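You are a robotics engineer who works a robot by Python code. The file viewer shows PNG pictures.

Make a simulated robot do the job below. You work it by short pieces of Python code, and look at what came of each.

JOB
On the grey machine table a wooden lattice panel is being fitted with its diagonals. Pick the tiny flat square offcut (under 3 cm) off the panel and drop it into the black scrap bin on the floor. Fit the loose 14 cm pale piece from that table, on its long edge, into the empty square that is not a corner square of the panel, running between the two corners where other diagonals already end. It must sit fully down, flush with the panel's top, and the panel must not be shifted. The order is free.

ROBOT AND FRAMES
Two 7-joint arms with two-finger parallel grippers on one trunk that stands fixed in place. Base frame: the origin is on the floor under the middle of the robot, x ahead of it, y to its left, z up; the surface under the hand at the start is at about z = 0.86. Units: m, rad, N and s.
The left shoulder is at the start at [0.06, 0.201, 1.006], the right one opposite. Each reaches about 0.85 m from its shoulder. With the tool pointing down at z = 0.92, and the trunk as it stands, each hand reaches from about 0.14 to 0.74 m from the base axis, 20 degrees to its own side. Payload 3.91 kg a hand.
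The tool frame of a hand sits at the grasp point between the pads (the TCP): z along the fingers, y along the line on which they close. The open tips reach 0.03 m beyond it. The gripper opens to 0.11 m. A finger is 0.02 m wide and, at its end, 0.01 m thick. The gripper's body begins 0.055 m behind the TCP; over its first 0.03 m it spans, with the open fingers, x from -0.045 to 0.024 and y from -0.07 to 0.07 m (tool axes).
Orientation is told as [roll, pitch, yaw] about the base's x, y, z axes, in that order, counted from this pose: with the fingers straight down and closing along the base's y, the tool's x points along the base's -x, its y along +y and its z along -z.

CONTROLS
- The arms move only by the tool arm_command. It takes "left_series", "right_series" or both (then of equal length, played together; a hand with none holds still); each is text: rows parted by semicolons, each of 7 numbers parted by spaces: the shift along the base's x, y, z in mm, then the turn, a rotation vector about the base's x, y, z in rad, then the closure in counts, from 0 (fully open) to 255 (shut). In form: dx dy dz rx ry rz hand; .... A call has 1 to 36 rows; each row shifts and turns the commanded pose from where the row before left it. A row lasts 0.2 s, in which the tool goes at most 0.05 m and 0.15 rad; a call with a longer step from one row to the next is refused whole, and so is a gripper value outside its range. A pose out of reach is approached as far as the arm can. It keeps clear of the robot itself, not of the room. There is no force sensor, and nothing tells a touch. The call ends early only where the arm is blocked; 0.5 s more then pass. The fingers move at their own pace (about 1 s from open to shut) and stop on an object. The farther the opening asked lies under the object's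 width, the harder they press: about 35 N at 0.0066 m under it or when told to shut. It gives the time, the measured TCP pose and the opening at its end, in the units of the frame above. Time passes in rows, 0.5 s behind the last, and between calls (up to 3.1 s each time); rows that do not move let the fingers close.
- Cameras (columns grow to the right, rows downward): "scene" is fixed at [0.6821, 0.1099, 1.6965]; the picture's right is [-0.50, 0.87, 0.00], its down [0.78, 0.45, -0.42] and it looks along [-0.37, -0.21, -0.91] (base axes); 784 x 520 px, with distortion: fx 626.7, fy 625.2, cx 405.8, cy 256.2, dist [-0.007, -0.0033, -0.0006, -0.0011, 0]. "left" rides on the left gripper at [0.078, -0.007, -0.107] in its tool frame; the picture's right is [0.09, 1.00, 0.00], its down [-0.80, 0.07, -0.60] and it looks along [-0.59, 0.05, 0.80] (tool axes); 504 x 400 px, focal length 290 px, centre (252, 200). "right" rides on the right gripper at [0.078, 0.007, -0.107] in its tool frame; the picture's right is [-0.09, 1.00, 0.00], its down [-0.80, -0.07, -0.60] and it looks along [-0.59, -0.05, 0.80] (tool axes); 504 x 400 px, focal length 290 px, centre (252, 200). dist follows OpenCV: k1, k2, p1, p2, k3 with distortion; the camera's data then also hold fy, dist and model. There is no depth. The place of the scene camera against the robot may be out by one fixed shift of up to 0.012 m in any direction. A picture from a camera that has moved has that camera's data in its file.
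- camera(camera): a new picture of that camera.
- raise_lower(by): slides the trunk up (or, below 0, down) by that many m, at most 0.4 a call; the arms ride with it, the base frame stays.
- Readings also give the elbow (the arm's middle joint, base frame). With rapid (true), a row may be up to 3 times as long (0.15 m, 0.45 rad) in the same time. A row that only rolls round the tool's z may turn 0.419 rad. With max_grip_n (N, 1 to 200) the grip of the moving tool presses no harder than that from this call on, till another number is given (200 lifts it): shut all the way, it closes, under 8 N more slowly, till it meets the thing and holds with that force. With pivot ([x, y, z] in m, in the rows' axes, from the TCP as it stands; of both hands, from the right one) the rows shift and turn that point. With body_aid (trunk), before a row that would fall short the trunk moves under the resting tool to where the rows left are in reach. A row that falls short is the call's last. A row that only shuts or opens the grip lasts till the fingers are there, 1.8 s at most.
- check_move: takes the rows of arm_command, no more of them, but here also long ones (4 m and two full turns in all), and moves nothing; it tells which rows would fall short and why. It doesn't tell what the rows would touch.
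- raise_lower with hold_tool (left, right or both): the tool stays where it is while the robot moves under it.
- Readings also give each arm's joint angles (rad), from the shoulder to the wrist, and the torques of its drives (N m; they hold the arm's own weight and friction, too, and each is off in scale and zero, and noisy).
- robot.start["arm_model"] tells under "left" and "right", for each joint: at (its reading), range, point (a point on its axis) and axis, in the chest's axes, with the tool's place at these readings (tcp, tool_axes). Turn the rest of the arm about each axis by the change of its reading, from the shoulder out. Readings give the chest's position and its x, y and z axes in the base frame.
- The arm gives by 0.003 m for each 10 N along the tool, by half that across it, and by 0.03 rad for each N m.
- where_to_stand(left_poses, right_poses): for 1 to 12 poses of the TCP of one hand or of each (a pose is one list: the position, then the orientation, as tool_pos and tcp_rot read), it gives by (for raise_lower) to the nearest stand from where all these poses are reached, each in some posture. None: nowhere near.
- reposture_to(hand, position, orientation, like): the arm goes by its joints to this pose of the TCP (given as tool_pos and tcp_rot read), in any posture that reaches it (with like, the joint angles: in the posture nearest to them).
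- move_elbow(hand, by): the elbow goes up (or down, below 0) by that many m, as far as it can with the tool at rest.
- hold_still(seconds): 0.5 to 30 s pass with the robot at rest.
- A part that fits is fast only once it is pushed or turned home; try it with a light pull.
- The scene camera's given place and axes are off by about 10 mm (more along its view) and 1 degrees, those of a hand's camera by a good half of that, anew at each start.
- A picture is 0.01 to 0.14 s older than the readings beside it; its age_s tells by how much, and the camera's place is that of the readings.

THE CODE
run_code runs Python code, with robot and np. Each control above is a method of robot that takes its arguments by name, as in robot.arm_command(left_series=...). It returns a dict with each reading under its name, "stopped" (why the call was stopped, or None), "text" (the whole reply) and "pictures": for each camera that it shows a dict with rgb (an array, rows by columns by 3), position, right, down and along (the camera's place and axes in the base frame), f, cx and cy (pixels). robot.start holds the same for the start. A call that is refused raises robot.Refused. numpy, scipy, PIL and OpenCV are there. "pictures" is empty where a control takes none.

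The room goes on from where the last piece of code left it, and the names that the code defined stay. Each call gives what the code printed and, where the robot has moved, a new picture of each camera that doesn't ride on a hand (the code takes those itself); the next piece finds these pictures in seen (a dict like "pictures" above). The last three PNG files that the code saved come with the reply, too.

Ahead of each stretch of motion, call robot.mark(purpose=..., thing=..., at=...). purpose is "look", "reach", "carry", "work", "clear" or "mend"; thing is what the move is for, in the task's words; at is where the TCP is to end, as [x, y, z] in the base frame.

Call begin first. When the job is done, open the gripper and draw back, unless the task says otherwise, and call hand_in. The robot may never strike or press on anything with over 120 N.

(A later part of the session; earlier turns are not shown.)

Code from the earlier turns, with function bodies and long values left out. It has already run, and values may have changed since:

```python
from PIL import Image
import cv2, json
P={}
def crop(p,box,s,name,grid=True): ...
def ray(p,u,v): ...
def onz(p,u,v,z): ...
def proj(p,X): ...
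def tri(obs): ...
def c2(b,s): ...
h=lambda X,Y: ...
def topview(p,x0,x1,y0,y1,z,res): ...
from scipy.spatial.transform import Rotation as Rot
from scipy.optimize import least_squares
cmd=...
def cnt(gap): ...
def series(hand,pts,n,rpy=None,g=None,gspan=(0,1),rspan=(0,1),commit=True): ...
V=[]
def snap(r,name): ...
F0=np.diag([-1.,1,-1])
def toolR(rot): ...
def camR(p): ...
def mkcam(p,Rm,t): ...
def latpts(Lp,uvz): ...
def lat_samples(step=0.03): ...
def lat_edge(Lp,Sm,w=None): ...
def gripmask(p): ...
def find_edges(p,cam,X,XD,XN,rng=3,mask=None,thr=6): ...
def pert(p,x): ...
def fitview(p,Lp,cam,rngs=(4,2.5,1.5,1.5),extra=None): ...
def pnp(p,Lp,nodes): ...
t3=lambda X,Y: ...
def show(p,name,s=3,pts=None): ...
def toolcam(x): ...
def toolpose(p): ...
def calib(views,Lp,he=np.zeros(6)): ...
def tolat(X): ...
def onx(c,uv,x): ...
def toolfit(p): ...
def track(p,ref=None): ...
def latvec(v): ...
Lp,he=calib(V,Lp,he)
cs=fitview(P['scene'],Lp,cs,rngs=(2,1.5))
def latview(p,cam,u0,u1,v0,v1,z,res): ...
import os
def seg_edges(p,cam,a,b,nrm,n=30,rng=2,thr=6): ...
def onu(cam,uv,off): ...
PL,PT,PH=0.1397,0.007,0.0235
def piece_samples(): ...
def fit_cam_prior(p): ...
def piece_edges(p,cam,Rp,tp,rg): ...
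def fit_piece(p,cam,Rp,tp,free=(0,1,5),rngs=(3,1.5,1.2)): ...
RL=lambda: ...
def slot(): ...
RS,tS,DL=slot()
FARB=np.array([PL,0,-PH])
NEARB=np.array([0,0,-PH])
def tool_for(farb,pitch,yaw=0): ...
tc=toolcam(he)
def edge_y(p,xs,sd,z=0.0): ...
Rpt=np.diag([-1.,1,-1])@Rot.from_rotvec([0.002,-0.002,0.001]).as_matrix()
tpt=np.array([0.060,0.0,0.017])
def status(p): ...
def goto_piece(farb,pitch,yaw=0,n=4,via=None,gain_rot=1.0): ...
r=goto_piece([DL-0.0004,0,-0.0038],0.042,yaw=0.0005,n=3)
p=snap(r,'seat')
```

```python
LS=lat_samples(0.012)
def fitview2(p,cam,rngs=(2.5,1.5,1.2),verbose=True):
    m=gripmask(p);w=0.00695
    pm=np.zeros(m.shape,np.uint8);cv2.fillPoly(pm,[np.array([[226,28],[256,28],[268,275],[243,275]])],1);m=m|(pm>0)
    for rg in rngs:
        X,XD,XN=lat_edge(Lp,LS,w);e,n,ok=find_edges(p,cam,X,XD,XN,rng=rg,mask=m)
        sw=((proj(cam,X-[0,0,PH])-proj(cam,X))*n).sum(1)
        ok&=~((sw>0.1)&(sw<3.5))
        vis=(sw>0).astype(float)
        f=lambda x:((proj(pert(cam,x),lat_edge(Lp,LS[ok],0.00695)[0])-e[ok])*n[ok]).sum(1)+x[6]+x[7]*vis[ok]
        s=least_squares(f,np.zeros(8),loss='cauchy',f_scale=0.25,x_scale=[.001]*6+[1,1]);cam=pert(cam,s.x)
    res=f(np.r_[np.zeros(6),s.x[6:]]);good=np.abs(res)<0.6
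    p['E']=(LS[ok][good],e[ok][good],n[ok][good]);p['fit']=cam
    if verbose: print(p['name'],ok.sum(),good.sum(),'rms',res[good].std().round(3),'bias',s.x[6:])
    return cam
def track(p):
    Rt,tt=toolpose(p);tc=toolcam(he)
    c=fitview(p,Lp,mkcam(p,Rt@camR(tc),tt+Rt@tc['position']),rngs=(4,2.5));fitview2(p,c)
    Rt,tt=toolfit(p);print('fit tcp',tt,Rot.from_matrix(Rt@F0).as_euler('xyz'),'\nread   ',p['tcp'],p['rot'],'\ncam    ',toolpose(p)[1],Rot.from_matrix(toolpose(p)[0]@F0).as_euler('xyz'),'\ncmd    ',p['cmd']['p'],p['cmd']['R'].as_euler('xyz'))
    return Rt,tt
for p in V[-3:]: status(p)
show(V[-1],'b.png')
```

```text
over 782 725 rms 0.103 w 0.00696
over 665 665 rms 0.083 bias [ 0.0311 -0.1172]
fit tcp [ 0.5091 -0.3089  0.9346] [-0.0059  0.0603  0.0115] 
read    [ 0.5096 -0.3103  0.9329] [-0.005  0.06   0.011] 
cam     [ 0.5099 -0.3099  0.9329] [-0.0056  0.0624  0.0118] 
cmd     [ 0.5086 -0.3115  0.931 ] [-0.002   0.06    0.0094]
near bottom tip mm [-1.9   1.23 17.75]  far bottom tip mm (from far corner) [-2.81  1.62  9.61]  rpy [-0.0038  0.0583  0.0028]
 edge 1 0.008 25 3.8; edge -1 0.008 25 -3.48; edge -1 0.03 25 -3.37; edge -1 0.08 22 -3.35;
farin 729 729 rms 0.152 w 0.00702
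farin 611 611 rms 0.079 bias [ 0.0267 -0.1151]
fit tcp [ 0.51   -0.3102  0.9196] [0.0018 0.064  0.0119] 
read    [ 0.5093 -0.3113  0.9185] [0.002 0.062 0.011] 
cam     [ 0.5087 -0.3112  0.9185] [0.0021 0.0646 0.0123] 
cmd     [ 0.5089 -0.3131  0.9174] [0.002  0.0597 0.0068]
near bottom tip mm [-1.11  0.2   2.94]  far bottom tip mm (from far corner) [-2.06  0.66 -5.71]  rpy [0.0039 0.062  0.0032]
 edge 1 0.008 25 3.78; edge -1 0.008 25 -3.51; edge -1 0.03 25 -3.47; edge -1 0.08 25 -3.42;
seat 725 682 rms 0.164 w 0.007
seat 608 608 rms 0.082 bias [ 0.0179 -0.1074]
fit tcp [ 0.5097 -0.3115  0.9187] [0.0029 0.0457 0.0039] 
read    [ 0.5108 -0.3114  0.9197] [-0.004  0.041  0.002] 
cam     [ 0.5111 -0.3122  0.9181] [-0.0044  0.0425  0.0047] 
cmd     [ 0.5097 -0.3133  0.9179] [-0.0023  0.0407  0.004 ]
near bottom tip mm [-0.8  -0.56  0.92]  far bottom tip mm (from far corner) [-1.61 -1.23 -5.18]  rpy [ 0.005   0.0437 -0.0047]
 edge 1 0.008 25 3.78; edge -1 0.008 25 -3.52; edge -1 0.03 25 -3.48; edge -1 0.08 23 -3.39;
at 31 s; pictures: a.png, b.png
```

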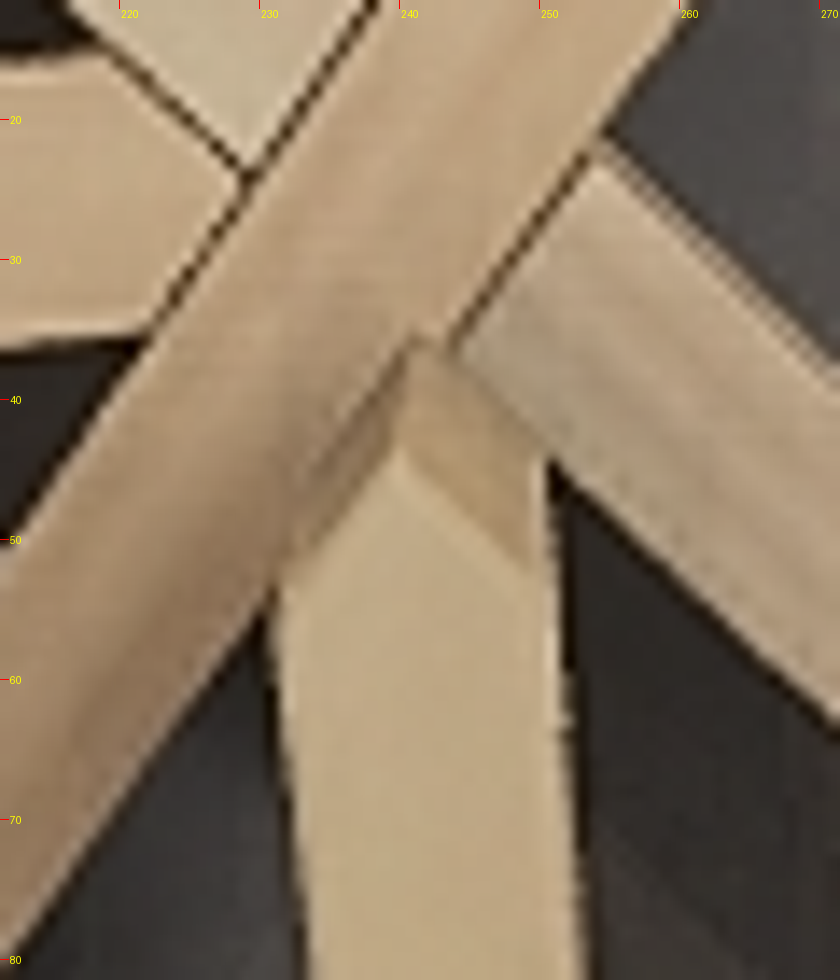

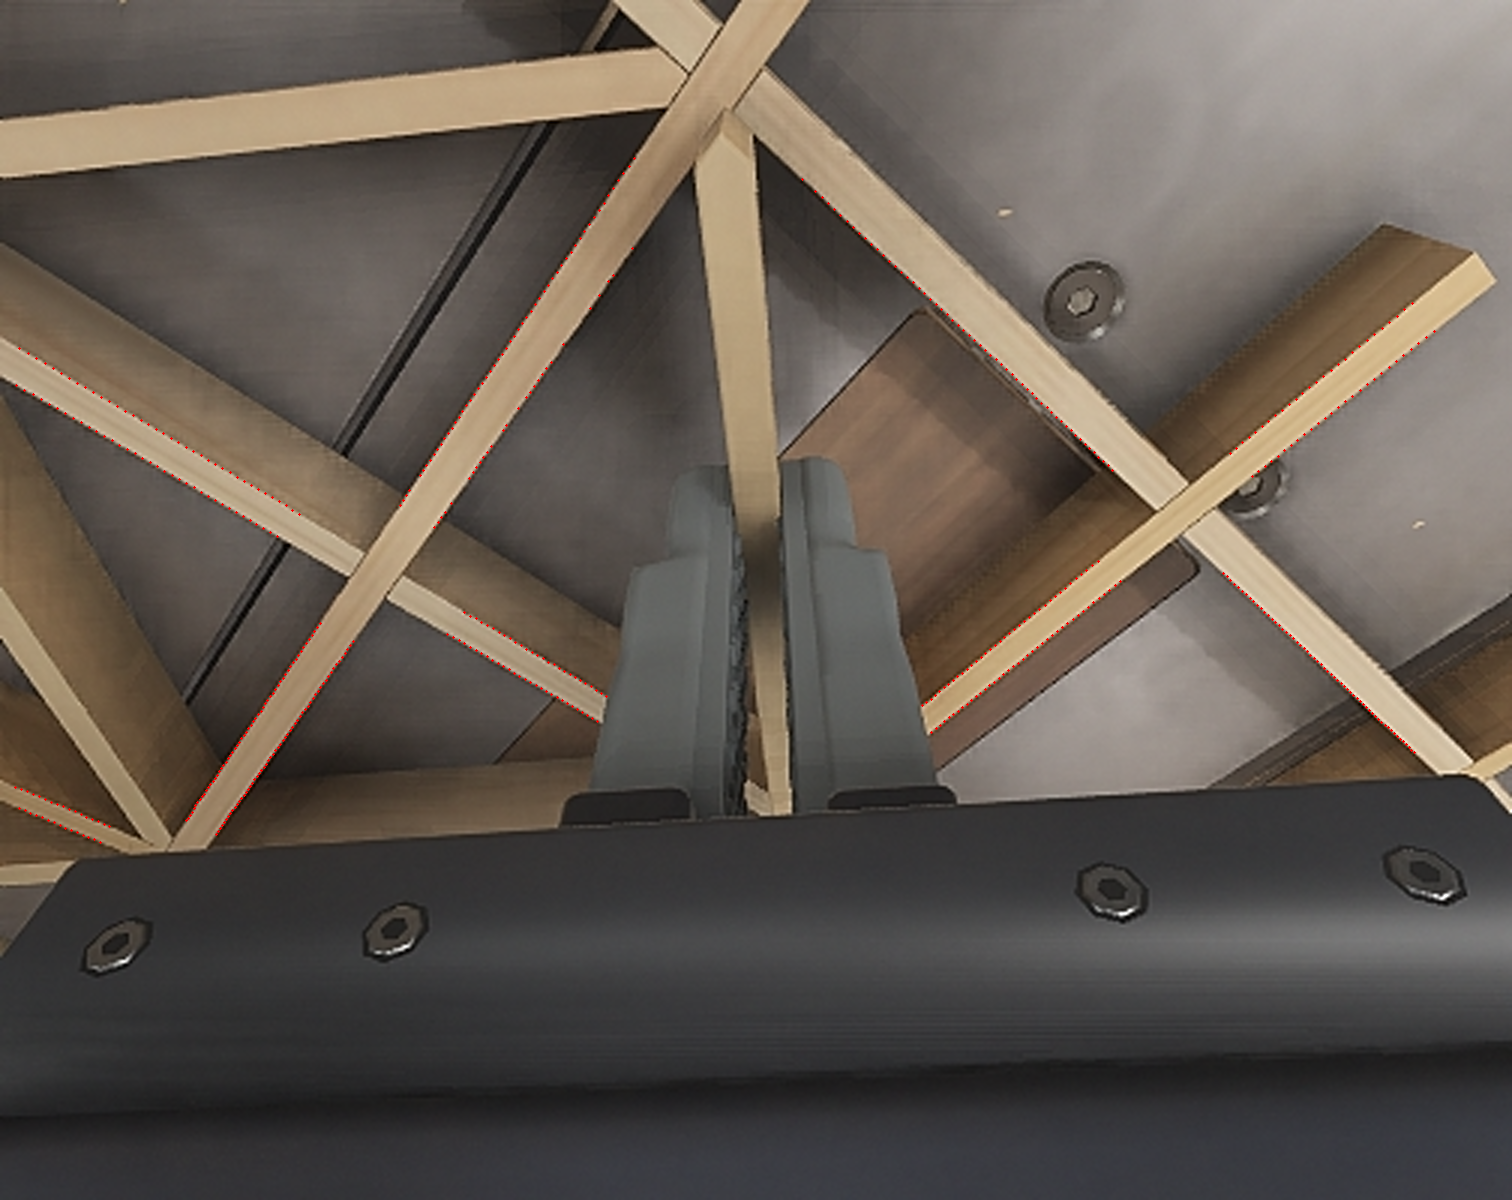

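```python
p=snap(r,'seat_rest');status(p);print(p['age_s'])
```

```text
seat_rest 733 688 rms 0.16 w 0.007
seat_rest 614 614 rms 0.082 bias [ 0.0176 -0.1096]
fit tcp [ 0.5097 -0.3115  0.9187] [0.003  0.0457 0.0039] 
read    [ 0.5108 -0.3114  0.9197] [-0.004  0.041  0.002] 
cam     [ 0.5111 -0.3122  0.9181] [-0.0044  0.0425  0.0047] 
cmd     [ 0.5097 -0.3133  0.9179] [-0.0023  0.0407  0.004 ]
near bottom tip mm [-0.8  -0.57  0.92]  far bottom tip mm (from far corner) [-1.61 -1.23 -5.18]  rpy [ 0.005   0.0437 -0.0047]
 edge 1 0.008 25 3.77; edge -1 0.008 25 -3.52; edge -1 0.03 25 -3.48; edge -1 0.08 24 -3.38;
0.135
at 31 s; pictures: r.png, a.png
```

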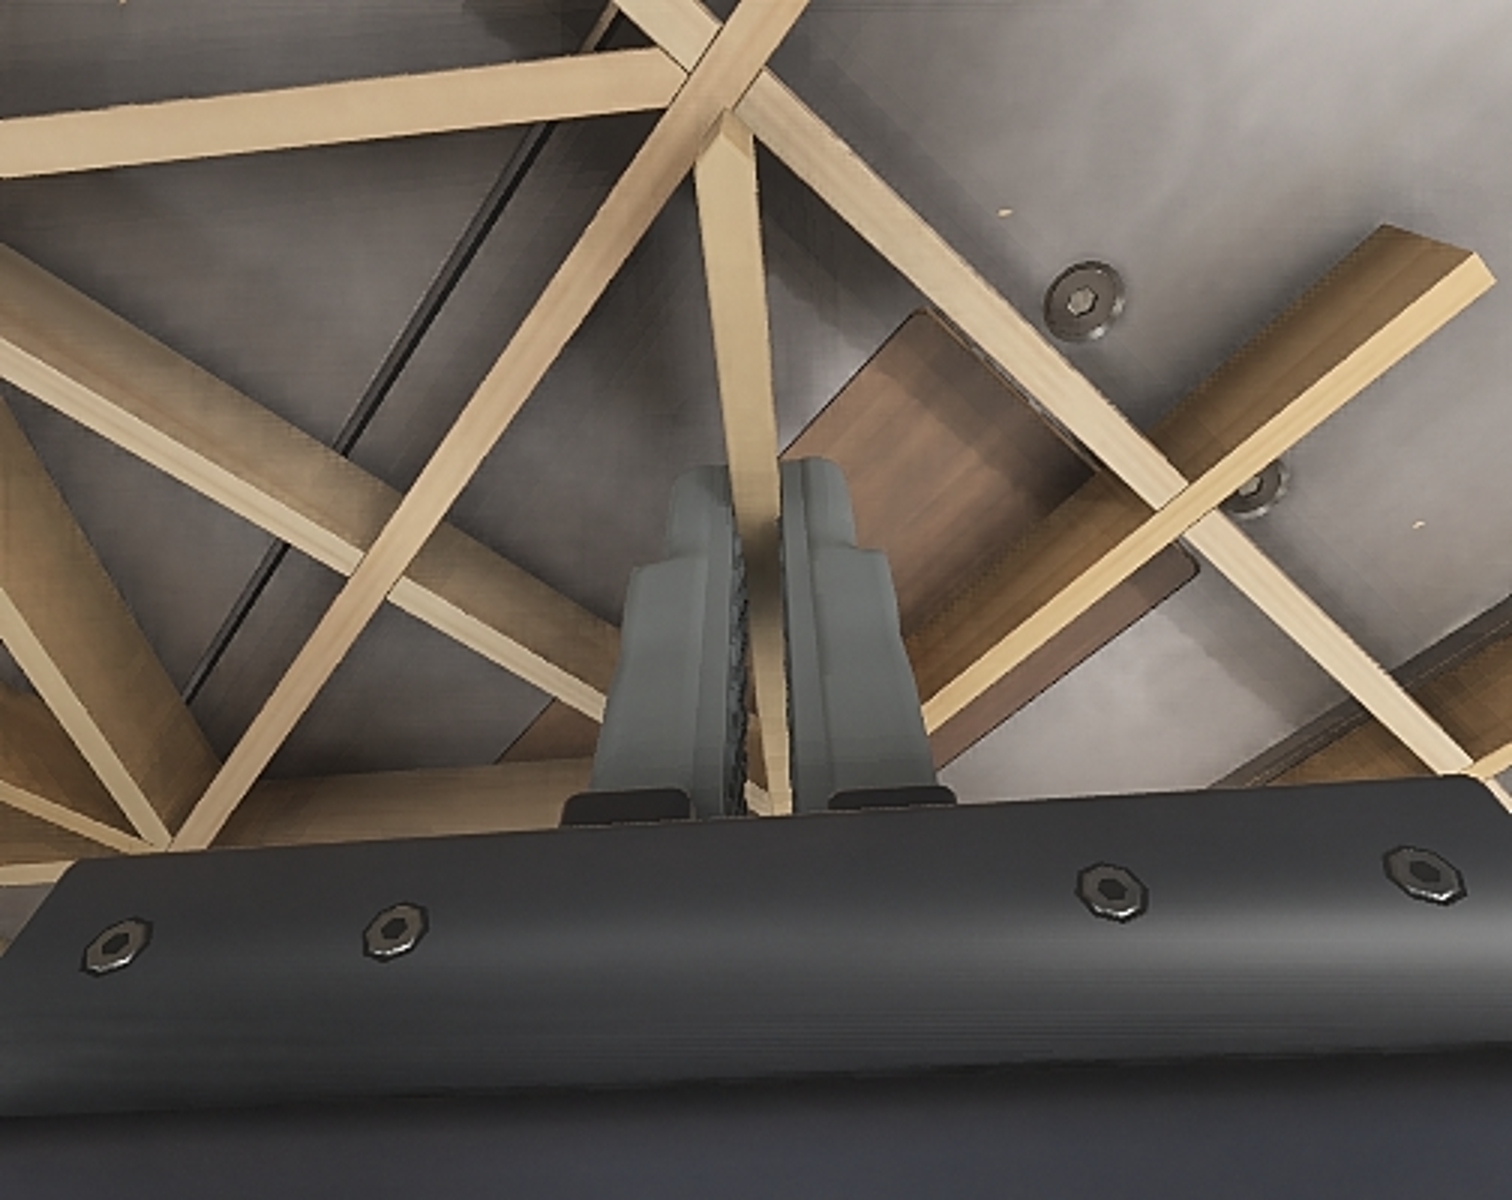

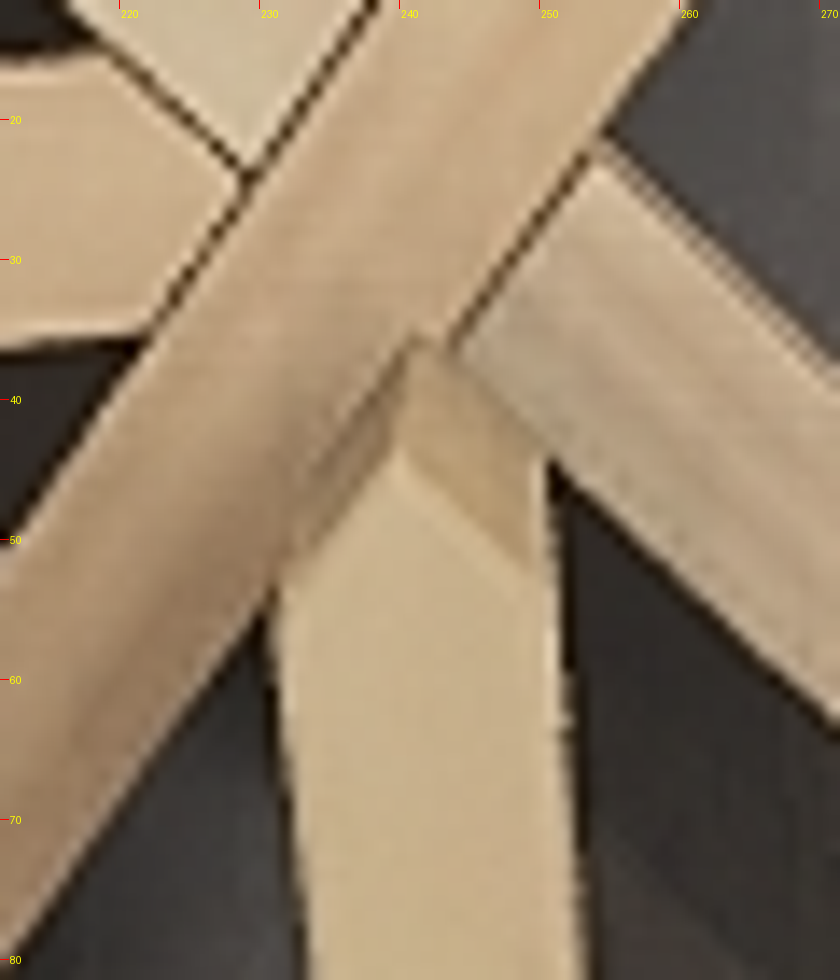

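```python
def nudge(dmm,rv=(0,0,0),n=2):
    c=cmd['right']['p'];d=RS@np.array(dmm)/1000
    r=robot.arm_command(right_series=series('right',[c+d],n,rpy=(Rot.from_rotvec(RS@np.array(rv,float))*cmd['right']['R']).as_euler('xyz')))
    print(r['stopped'],r['right_finger_gap'],r['right_joint torques']);return r
r=nudge([1.4,0.75,0.3],[0,0,0.003])
p=snap(r,'seat2');status(p)
```

```text
None 0.006 [-6.14, -11.69, 1.75, -6.13, 0.06, -0.12, -0.17]
seat2 744 687 rms 0.157 w 0.00695
seat2 627 626 rms 0.119 bias [ 0.0093 -0.1255]
fit tcp [ 0.5111 -0.3101  0.9193] [-0.0052  0.042   0.0045] 
read    [ 0.5114 -0.3105  0.9191] [-0.006  0.041  0.001] 
cam     [ 0.5119 -0.3111  0.92  ] [-0.0093  0.044   0.0024] 
cmd     [ 0.5111 -0.3125  0.9182] [-0.0023  0.0407  0.007 ]
near bottom tip mm [0.82 0.47 1.29]  far bottom tip mm (from far corner) [ 0.03 -0.11 -4.3 ]  rpy [-0.0031  0.04   -0.0042]
 edge 1 0.008 25 3.76; edge -1 0.008 25 -3.52; edge -1 0.03 25 -3.47; edge -1 0.08 25 -3.38;
at 32 s; pictures: scene, r.png, a.png
```

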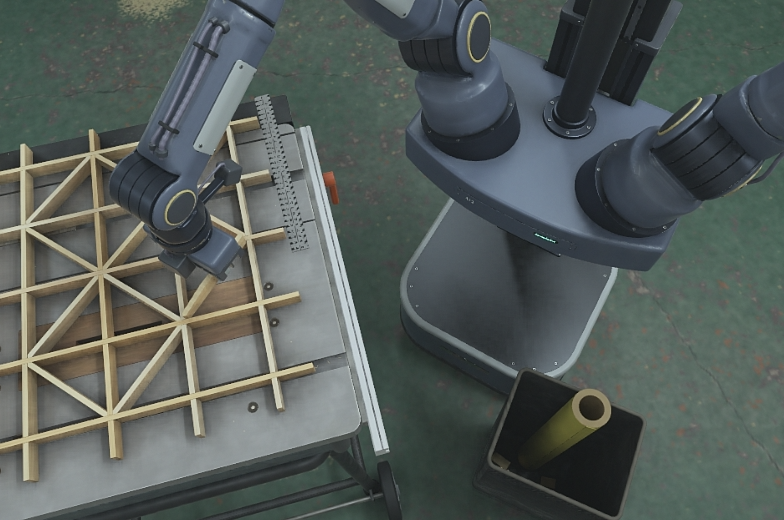

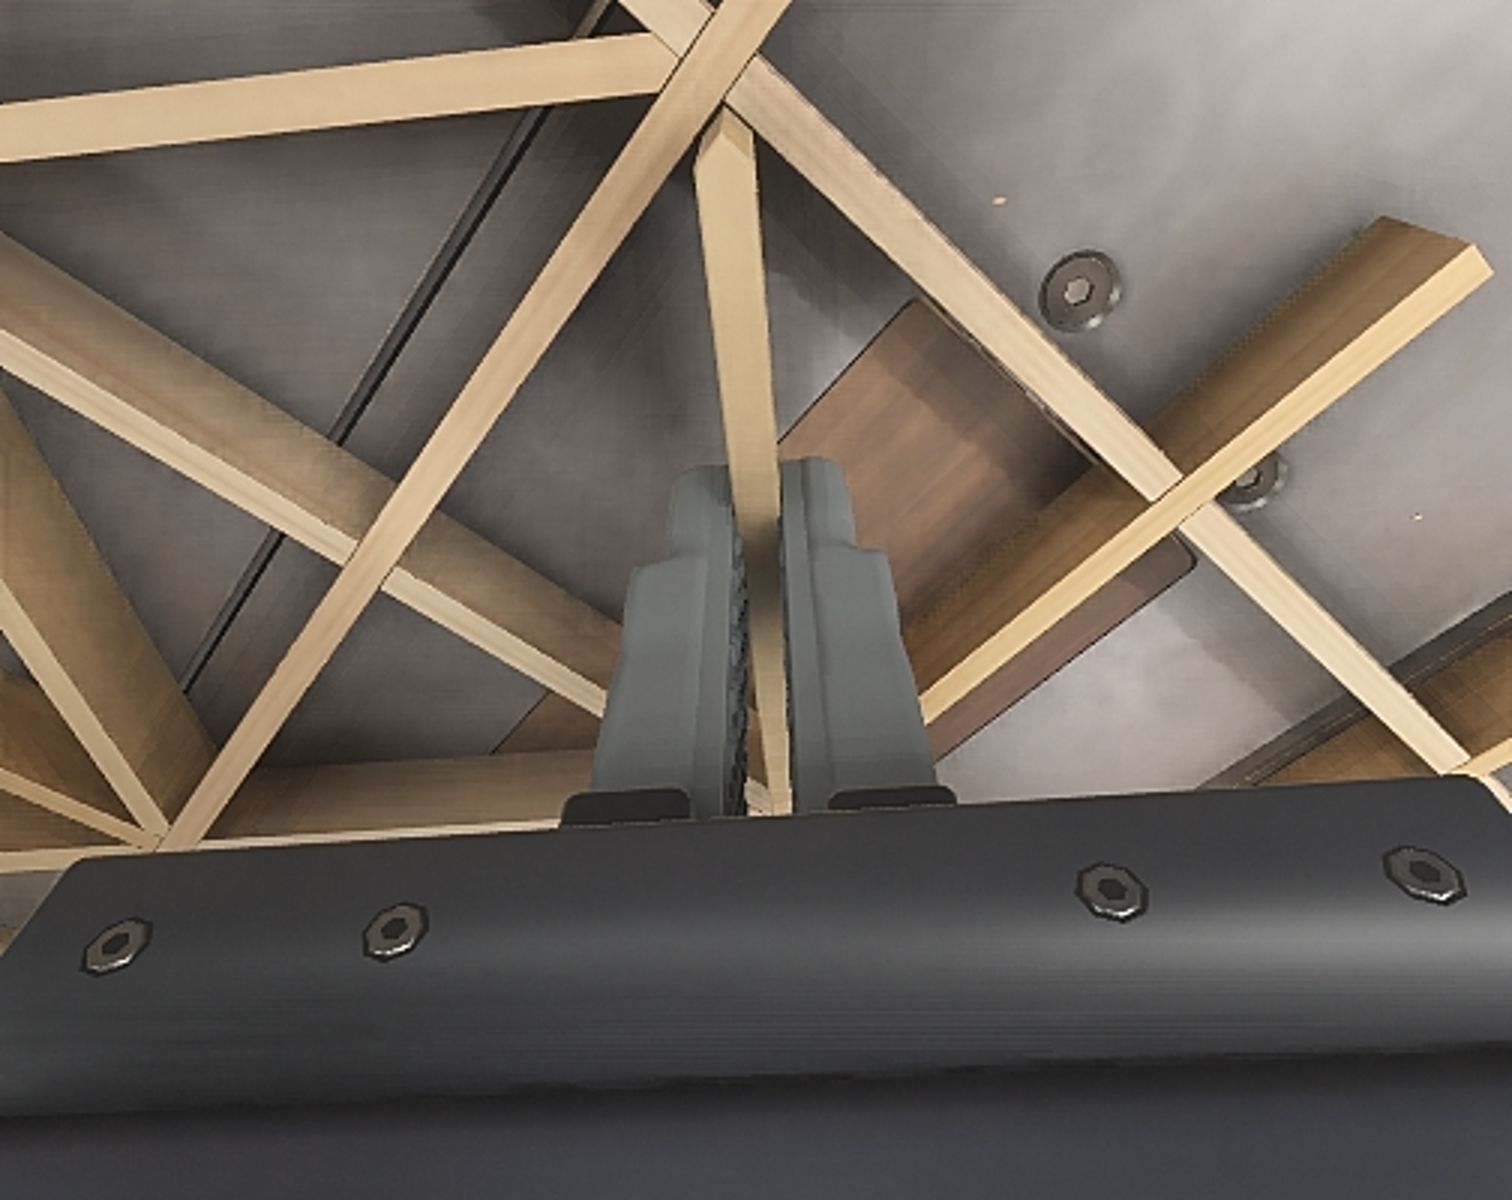

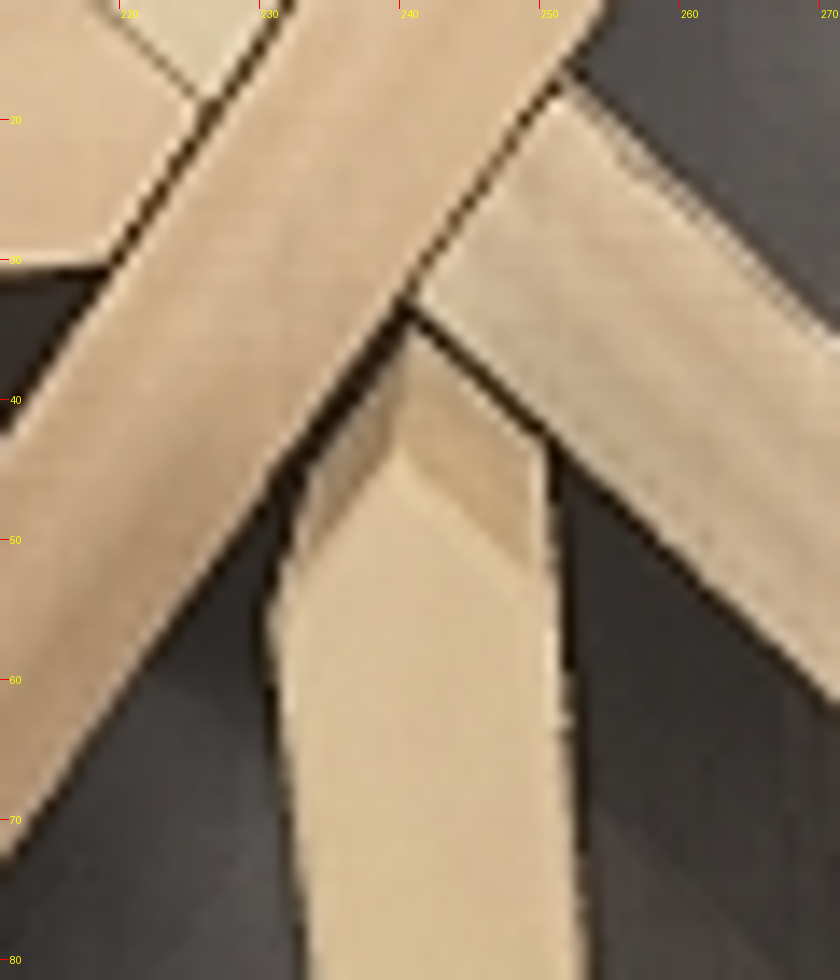

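```python
r=nudge([0.3,-0.15,-4.5],[0,-0.010,0],n=4)
p=snap(r,'in1');status(p)
```

```text
None 0.006 [-5.28, -11.37, 2.08, -5.84, 0.1, -0.23, -0.28]
in1 719 653 rms 0.169 w 0.00688
in1 605 605 rms 0.161 bias [-0.032  -0.0235]
fit tcp [ 0.5107 -0.3106  0.9144] [-0.0022  0.0315  0.0137] 
read    [ 0.5119 -0.3111  0.9146] [-0.001  0.034  0.008] 
cam     [ 0.513  -0.3108  0.9148] [-0.0015  0.0345  0.0103] 
cmd     [ 0.5114 -0.3126  0.9137] [-0.0023  0.0307  0.007 ]
near bottom tip mm [ 0.73 -0.51 -4.21]  far bottom tip mm (from far corner) [-0.01  0.2  -8.33]  rpy [-0.0001  0.0295  0.0051]
 edge 1 0.008 25 3.8; edge -1 0.008 25 -3.5; edge -1 0.03 25 -3.47; edge -1 0.08 25 -3.46;
at 33 s; pictures: scene, r.png, a.png
```

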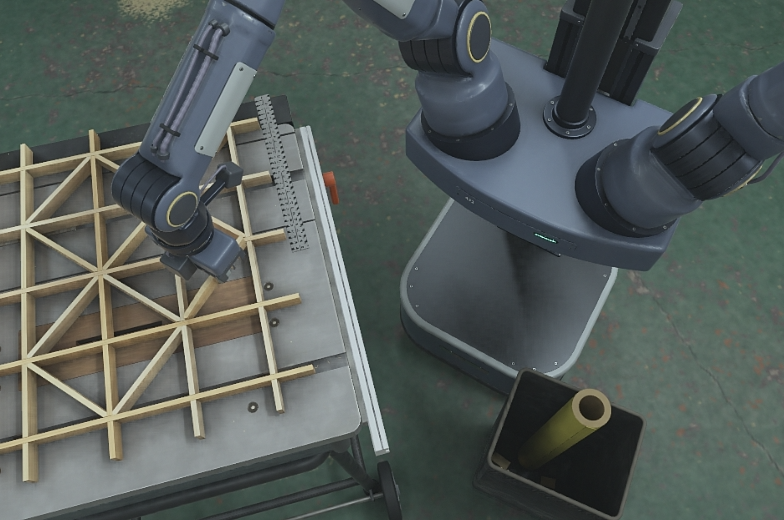

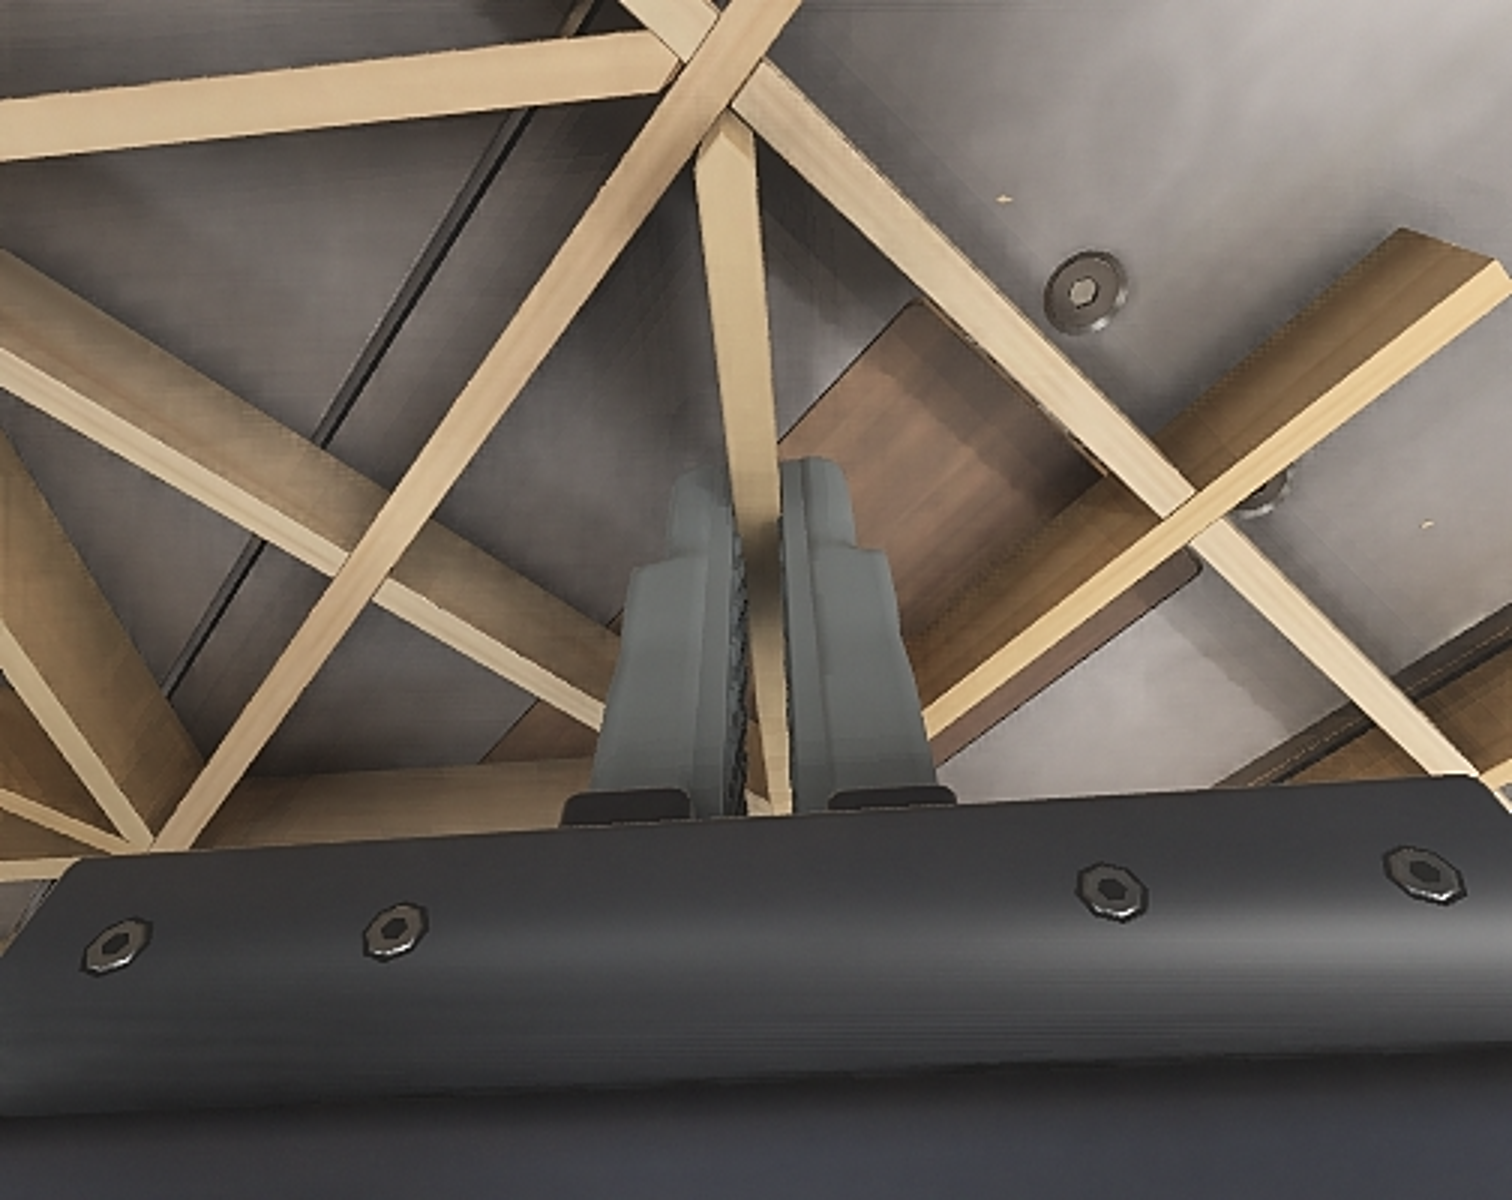

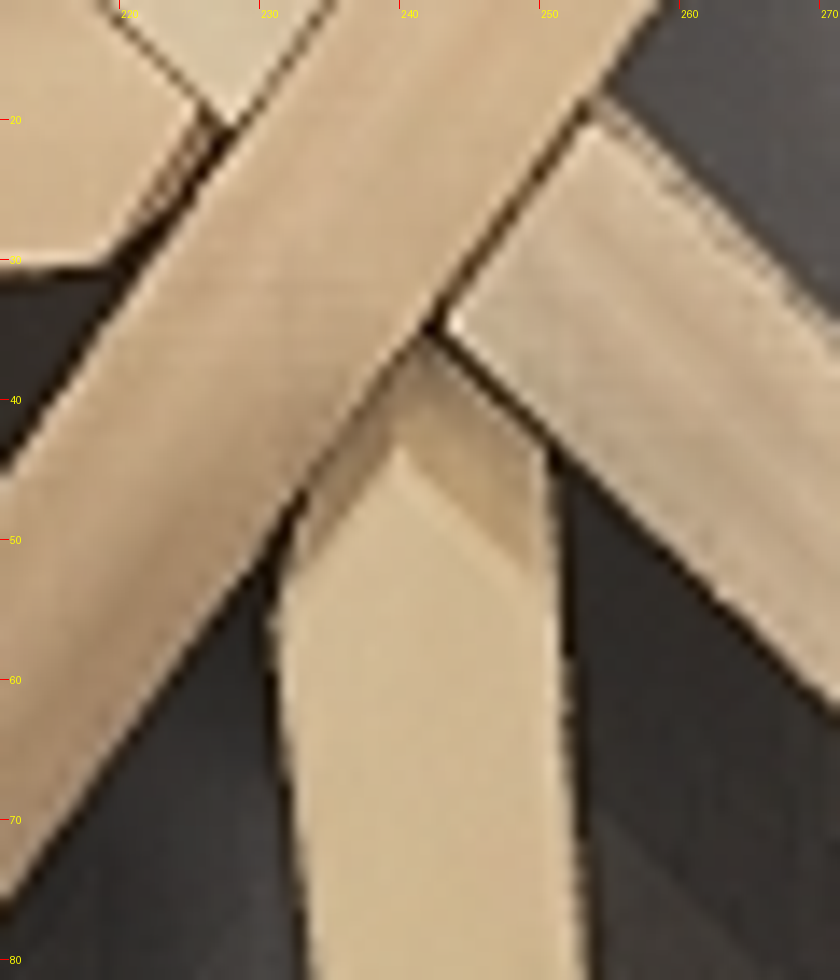

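```python
sc=dict(robot.camera(camera='scene')['pictures']['scene']);sc['name']='scene now'
def panel_shift(sc):
    L2=Lp.copy()
    for rg in(3.5,2,1.5):
        e,n,ok=find_edges(sc,cs,*lat_edge(L2,LS),rng=rg)
        def f(x):
            L=L2.copy();L[[0,1,3]]+=x;return ((proj(cs,lat_edge(L,LS[ok])[0])-e[ok])*n[ok]).sum(1)
        s=least_squares(f,np.zeros(3),loss='cauchy',f_scale=0.3,x_scale=0.001);L2[[0,1,3]]+=s.x
    res=f(np.zeros(3));Sm=LS[ok]
    print('panel shift mm',((L2-Lp)[:2]*1000).round(2),'turn deg',np.degrees(L2[3]-Lp[3]).round(3),'rms',res[np.abs(res)<1].std().round(3))
    for dr,rg_,col in[(1,range(-1,3),0),(0,range(-3,2),1)]:
        print([ (k,round(float(np.median((res*Sm[:,3])[(Sm[:,2]==dr)&(Sm[:,col]==k)])),2)) for k in rg_])
    return L2
panel_shift(P['scene']);L2=panel_shift(sc)
a=P['scene']['rgb'];b=sc['rgb']
ov=np.dstack([a[...,0],b[...,0],b[...,0]])
crop(ov,(0,80,380,500),3,'a.png',grid=False);crop(sc,(0,80,380,500),3,'b.png',grid=False)
```

```text
panel shift mm [ 0.01 -0.  ] turn deg -0.002 rms 0.127
[(-1, -0.05), (0, 0.0), (1, 0.0), (2, 0.0)]
[(-3, -0.0), (-2, -0.0), (-1, -0.0), (0, -0.0), (1, -0.0)]
panel shift mm [1.62 0.47] turn deg -0.248 rms 0.211
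[(-1, 0.0), (0, -0.2), (1, 0.0), (2, 0.0)]
[(-3, 0.1), (-2, 0.1), (-1, 0.2), (0, -0.1), (1, -0.0)]
at 33 s; pictures: a.png, b.png
```

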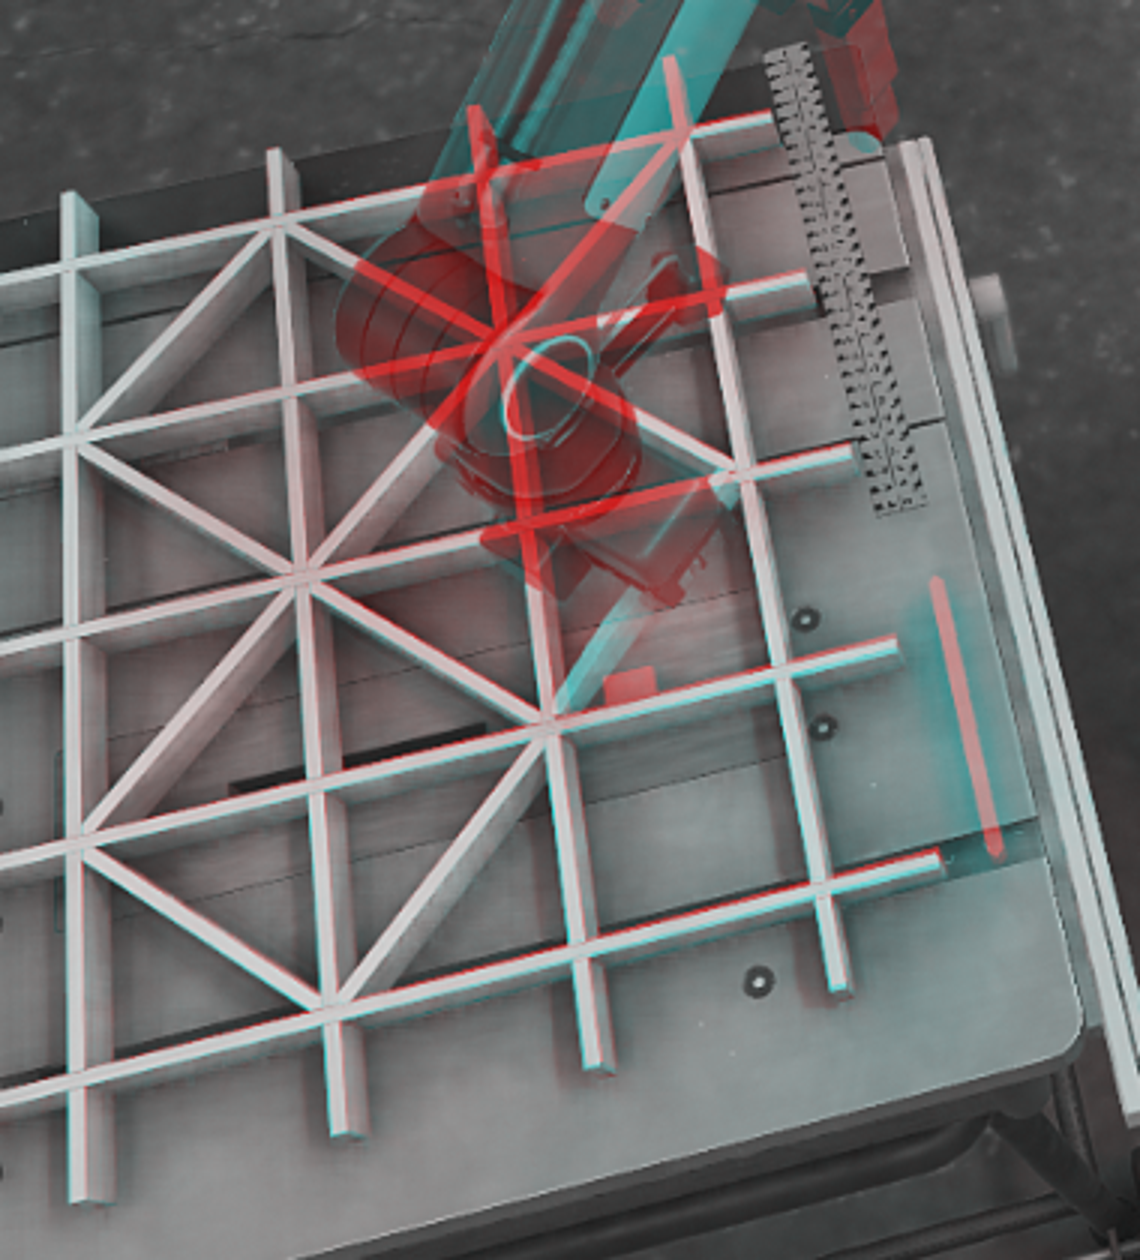

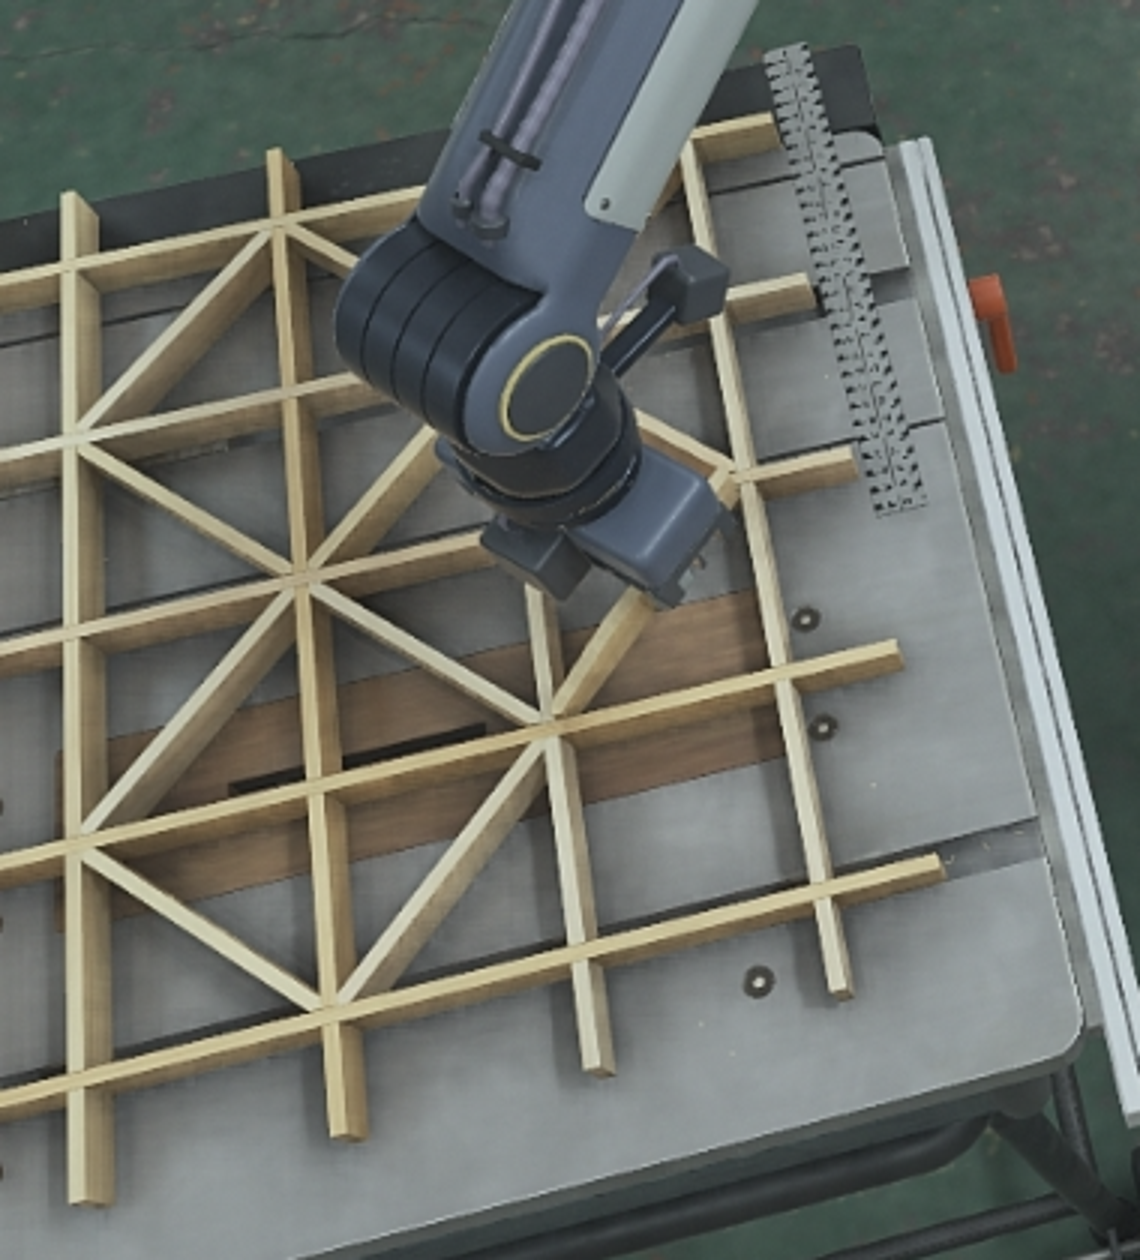

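```python
robot.mark(purpose='work',thing='loose 14 cm pale piece',at=list(tool_for([DL-0.0004,0,-PH],0)[1]))
r=goto_piece([DL-0.0018,-0.0003,-0.0232],0.0,yaw=0.007,n=7)
p=snap(r,'in2');status(p)
sc=dict(robot.camera(camera='scene')['pictures']['scene']);L2=panel_shift(sc)
```

```text
move [ -3.0117  -0.696  -17.2009] [ 0.0006 -0.0295  0.0019]
None 0.006 [-5.11, -12.29, 1.94, -5.04, 0.03, 0.02, -0.2]
in2 638 601 rms 0.171 w 0.00696
in2 556 556 rms 0.162 bias [ 0.0799 -0.2021]
fit tcp [ 0.509  -0.3105  0.8991] [-0.0057  0.008   0.0079] 
read    [ 0.5086 -0.3117  0.8994] [-0.001 -0.001  0.009] 
cam     [ 0.5087 -0.3108  0.8981] [-0.0019  0.001   0.0097] 
cmd     [ 0.5084 -0.3133  0.8965] [-0.0019  0.0012  0.0089]
near bottom tip mm [ -0.04  -0.17 -21.03]  far bottom tip mm (from far corner) [ -0.72  -0.27 -21.87]  rpy [-0.0037  0.006  -0.0007]
 edge 1 0.008 25 3.74; edge -1 0.008 25 -3.53; edge -1 0.03 25 -3.5; edge -1 0.08 25 -3.5;
panel shift mm [0.66 0.23] turn deg -0.035 rms 0.176
[(-1, 0.11), (0, -0.09), (1, 0.01), (2, 0.0)]
[(-3, -0.0), (-2, -0.0), (-1, -0.0), (0, 0.0), (1, -0.0)]
at 34 s; pictures: scene, r.png, a.png
```

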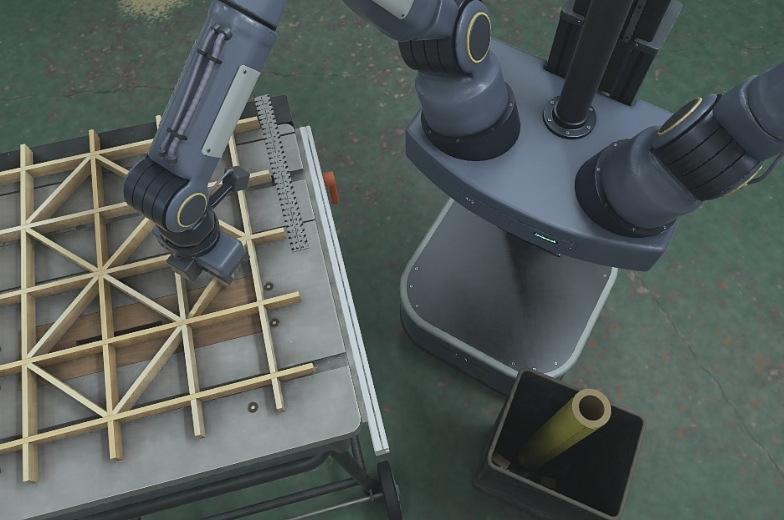

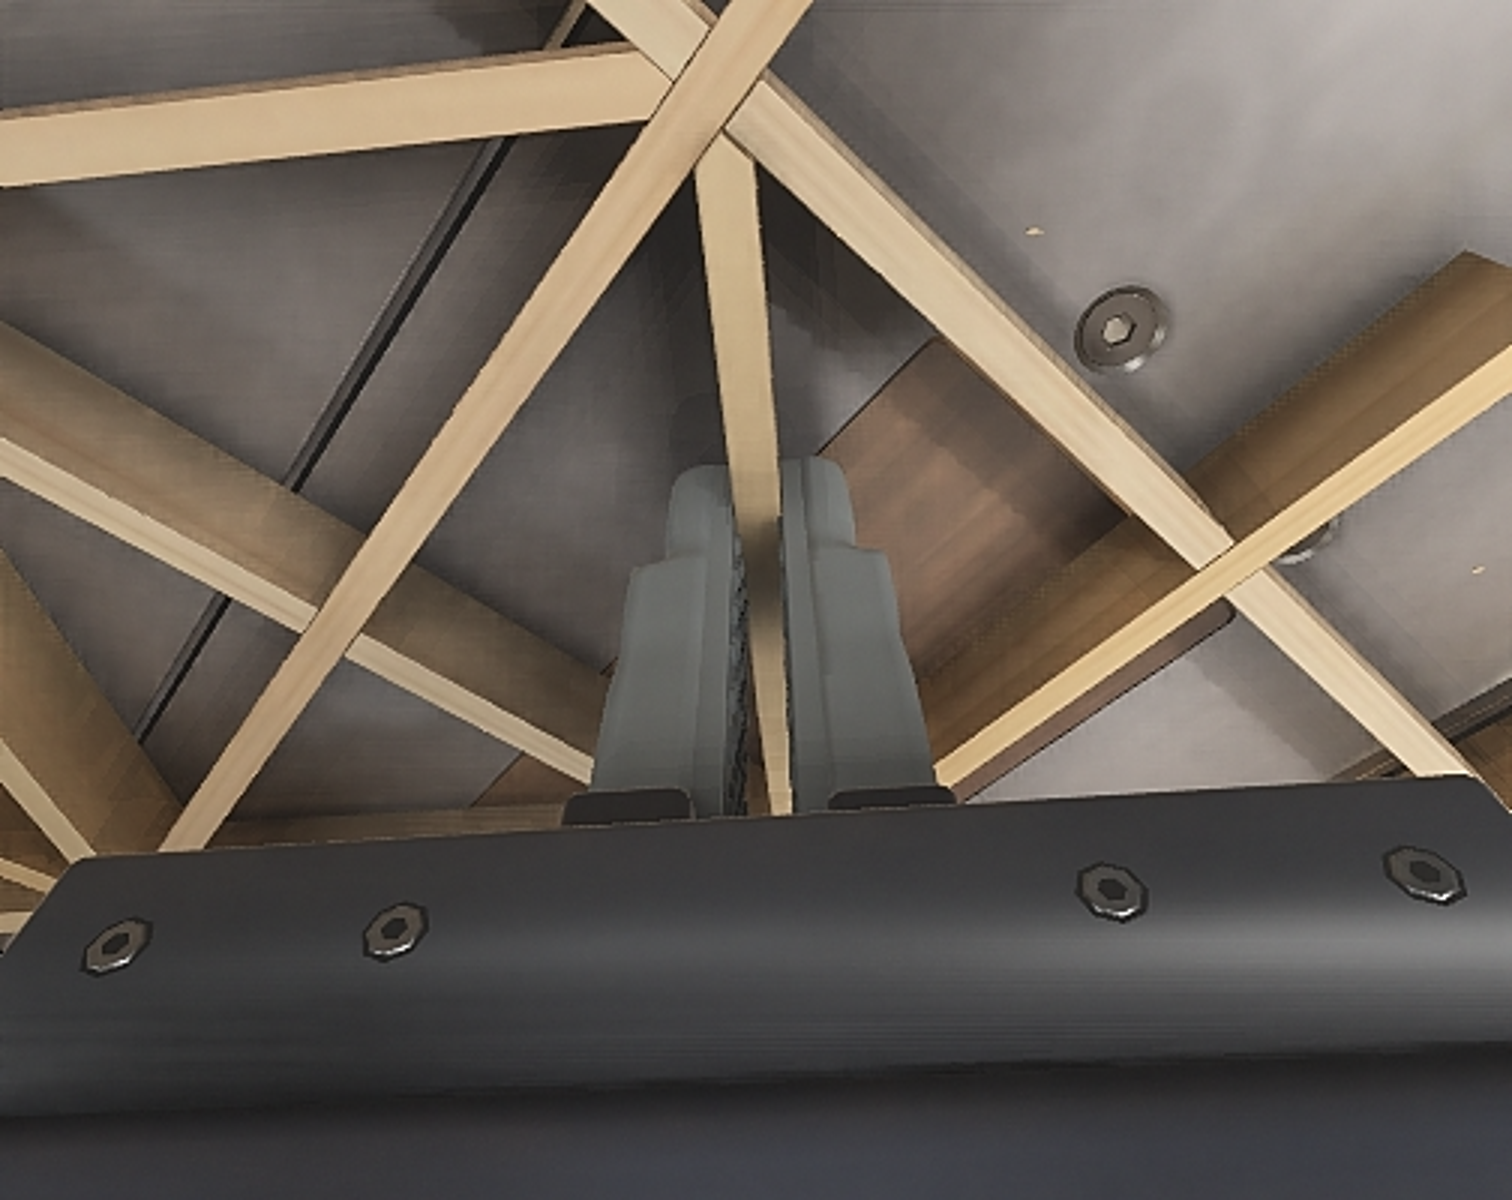

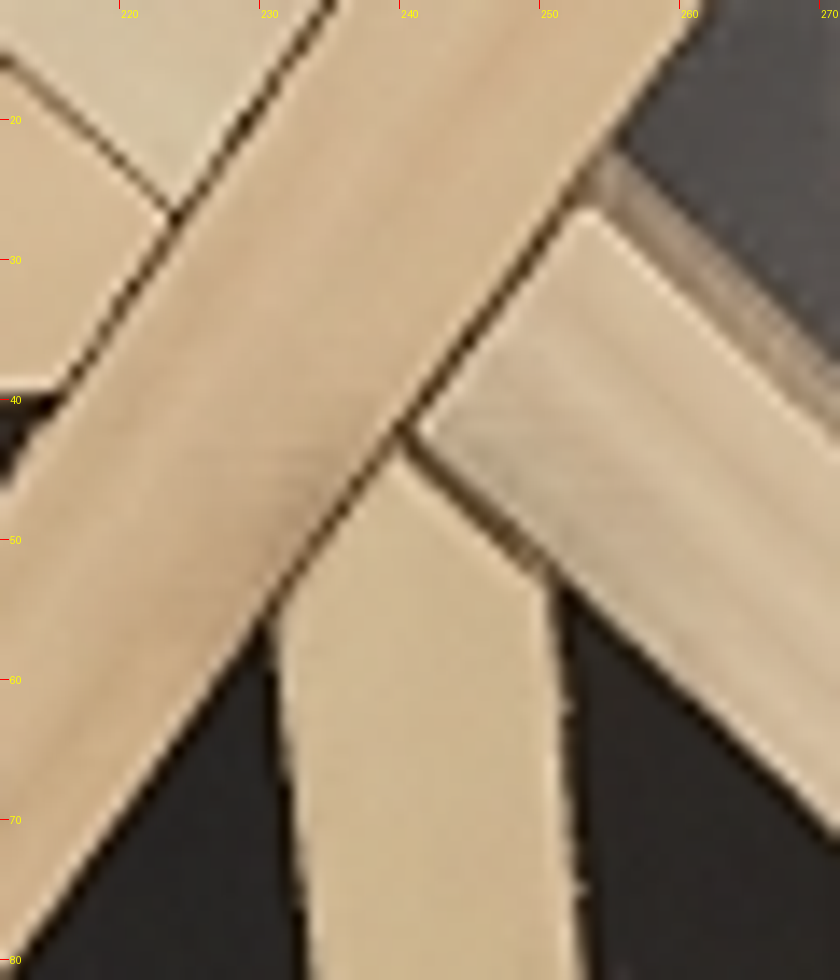

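```python
r=nudge([-0.3,-0.1,-3.0],[0,-0.002,0],n=3)
p=snap(r,'in3');status(p)
sc=dict(robot.camera(camera='scene')['pictures']['scene']);L2=panel_shift(sc)
```

```text
None 0.006 [-4.16, -10.21, 1.69, -4.82, 0.07, -0.14, -0.2]
in3 609 558 rms 0.195 w 0.00695
in3 547 538 rms 0.175 bias [ 0.0477 -0.1435]
fit tcp [ 0.5089 -0.3106  0.8964] [-0.003   0.0043  0.0069] 
read    [ 0.509  -0.3108  0.8967] [-0.002  0.     0.009] 
cam     [ 0.508  -0.3114  0.8967] [-0.0025 -0.0004  0.0086] 
cmd     [ 0.5081 -0.3134  0.8935] [-0.0019 -0.0008  0.0089]
near bottom tip mm [  0.03  -0.13 -23.86]  far bottom tip mm (from far corner) [ -0.64  -0.37 -24.18]  rpy [-0.001   0.0023 -0.0018]
 edge 1 0.008 25 3.72; edge -1 0.008 25 -3.54; edge -1 0.03 25 -3.51; edge -1 0.08 25 -3.5;
panel shift mm [0.54 0.18] turn deg -0.001 rms 0.205
[(-1, 0.11), (0, -0.14), (1, 0.01), (2, 0.01)]
[(-3, -0.0), (-2, -0.1), (-1, 0.0), (0, 0.0), (1, -0.0)]
at 35 s; pictures: scene, r.png, a.png
```

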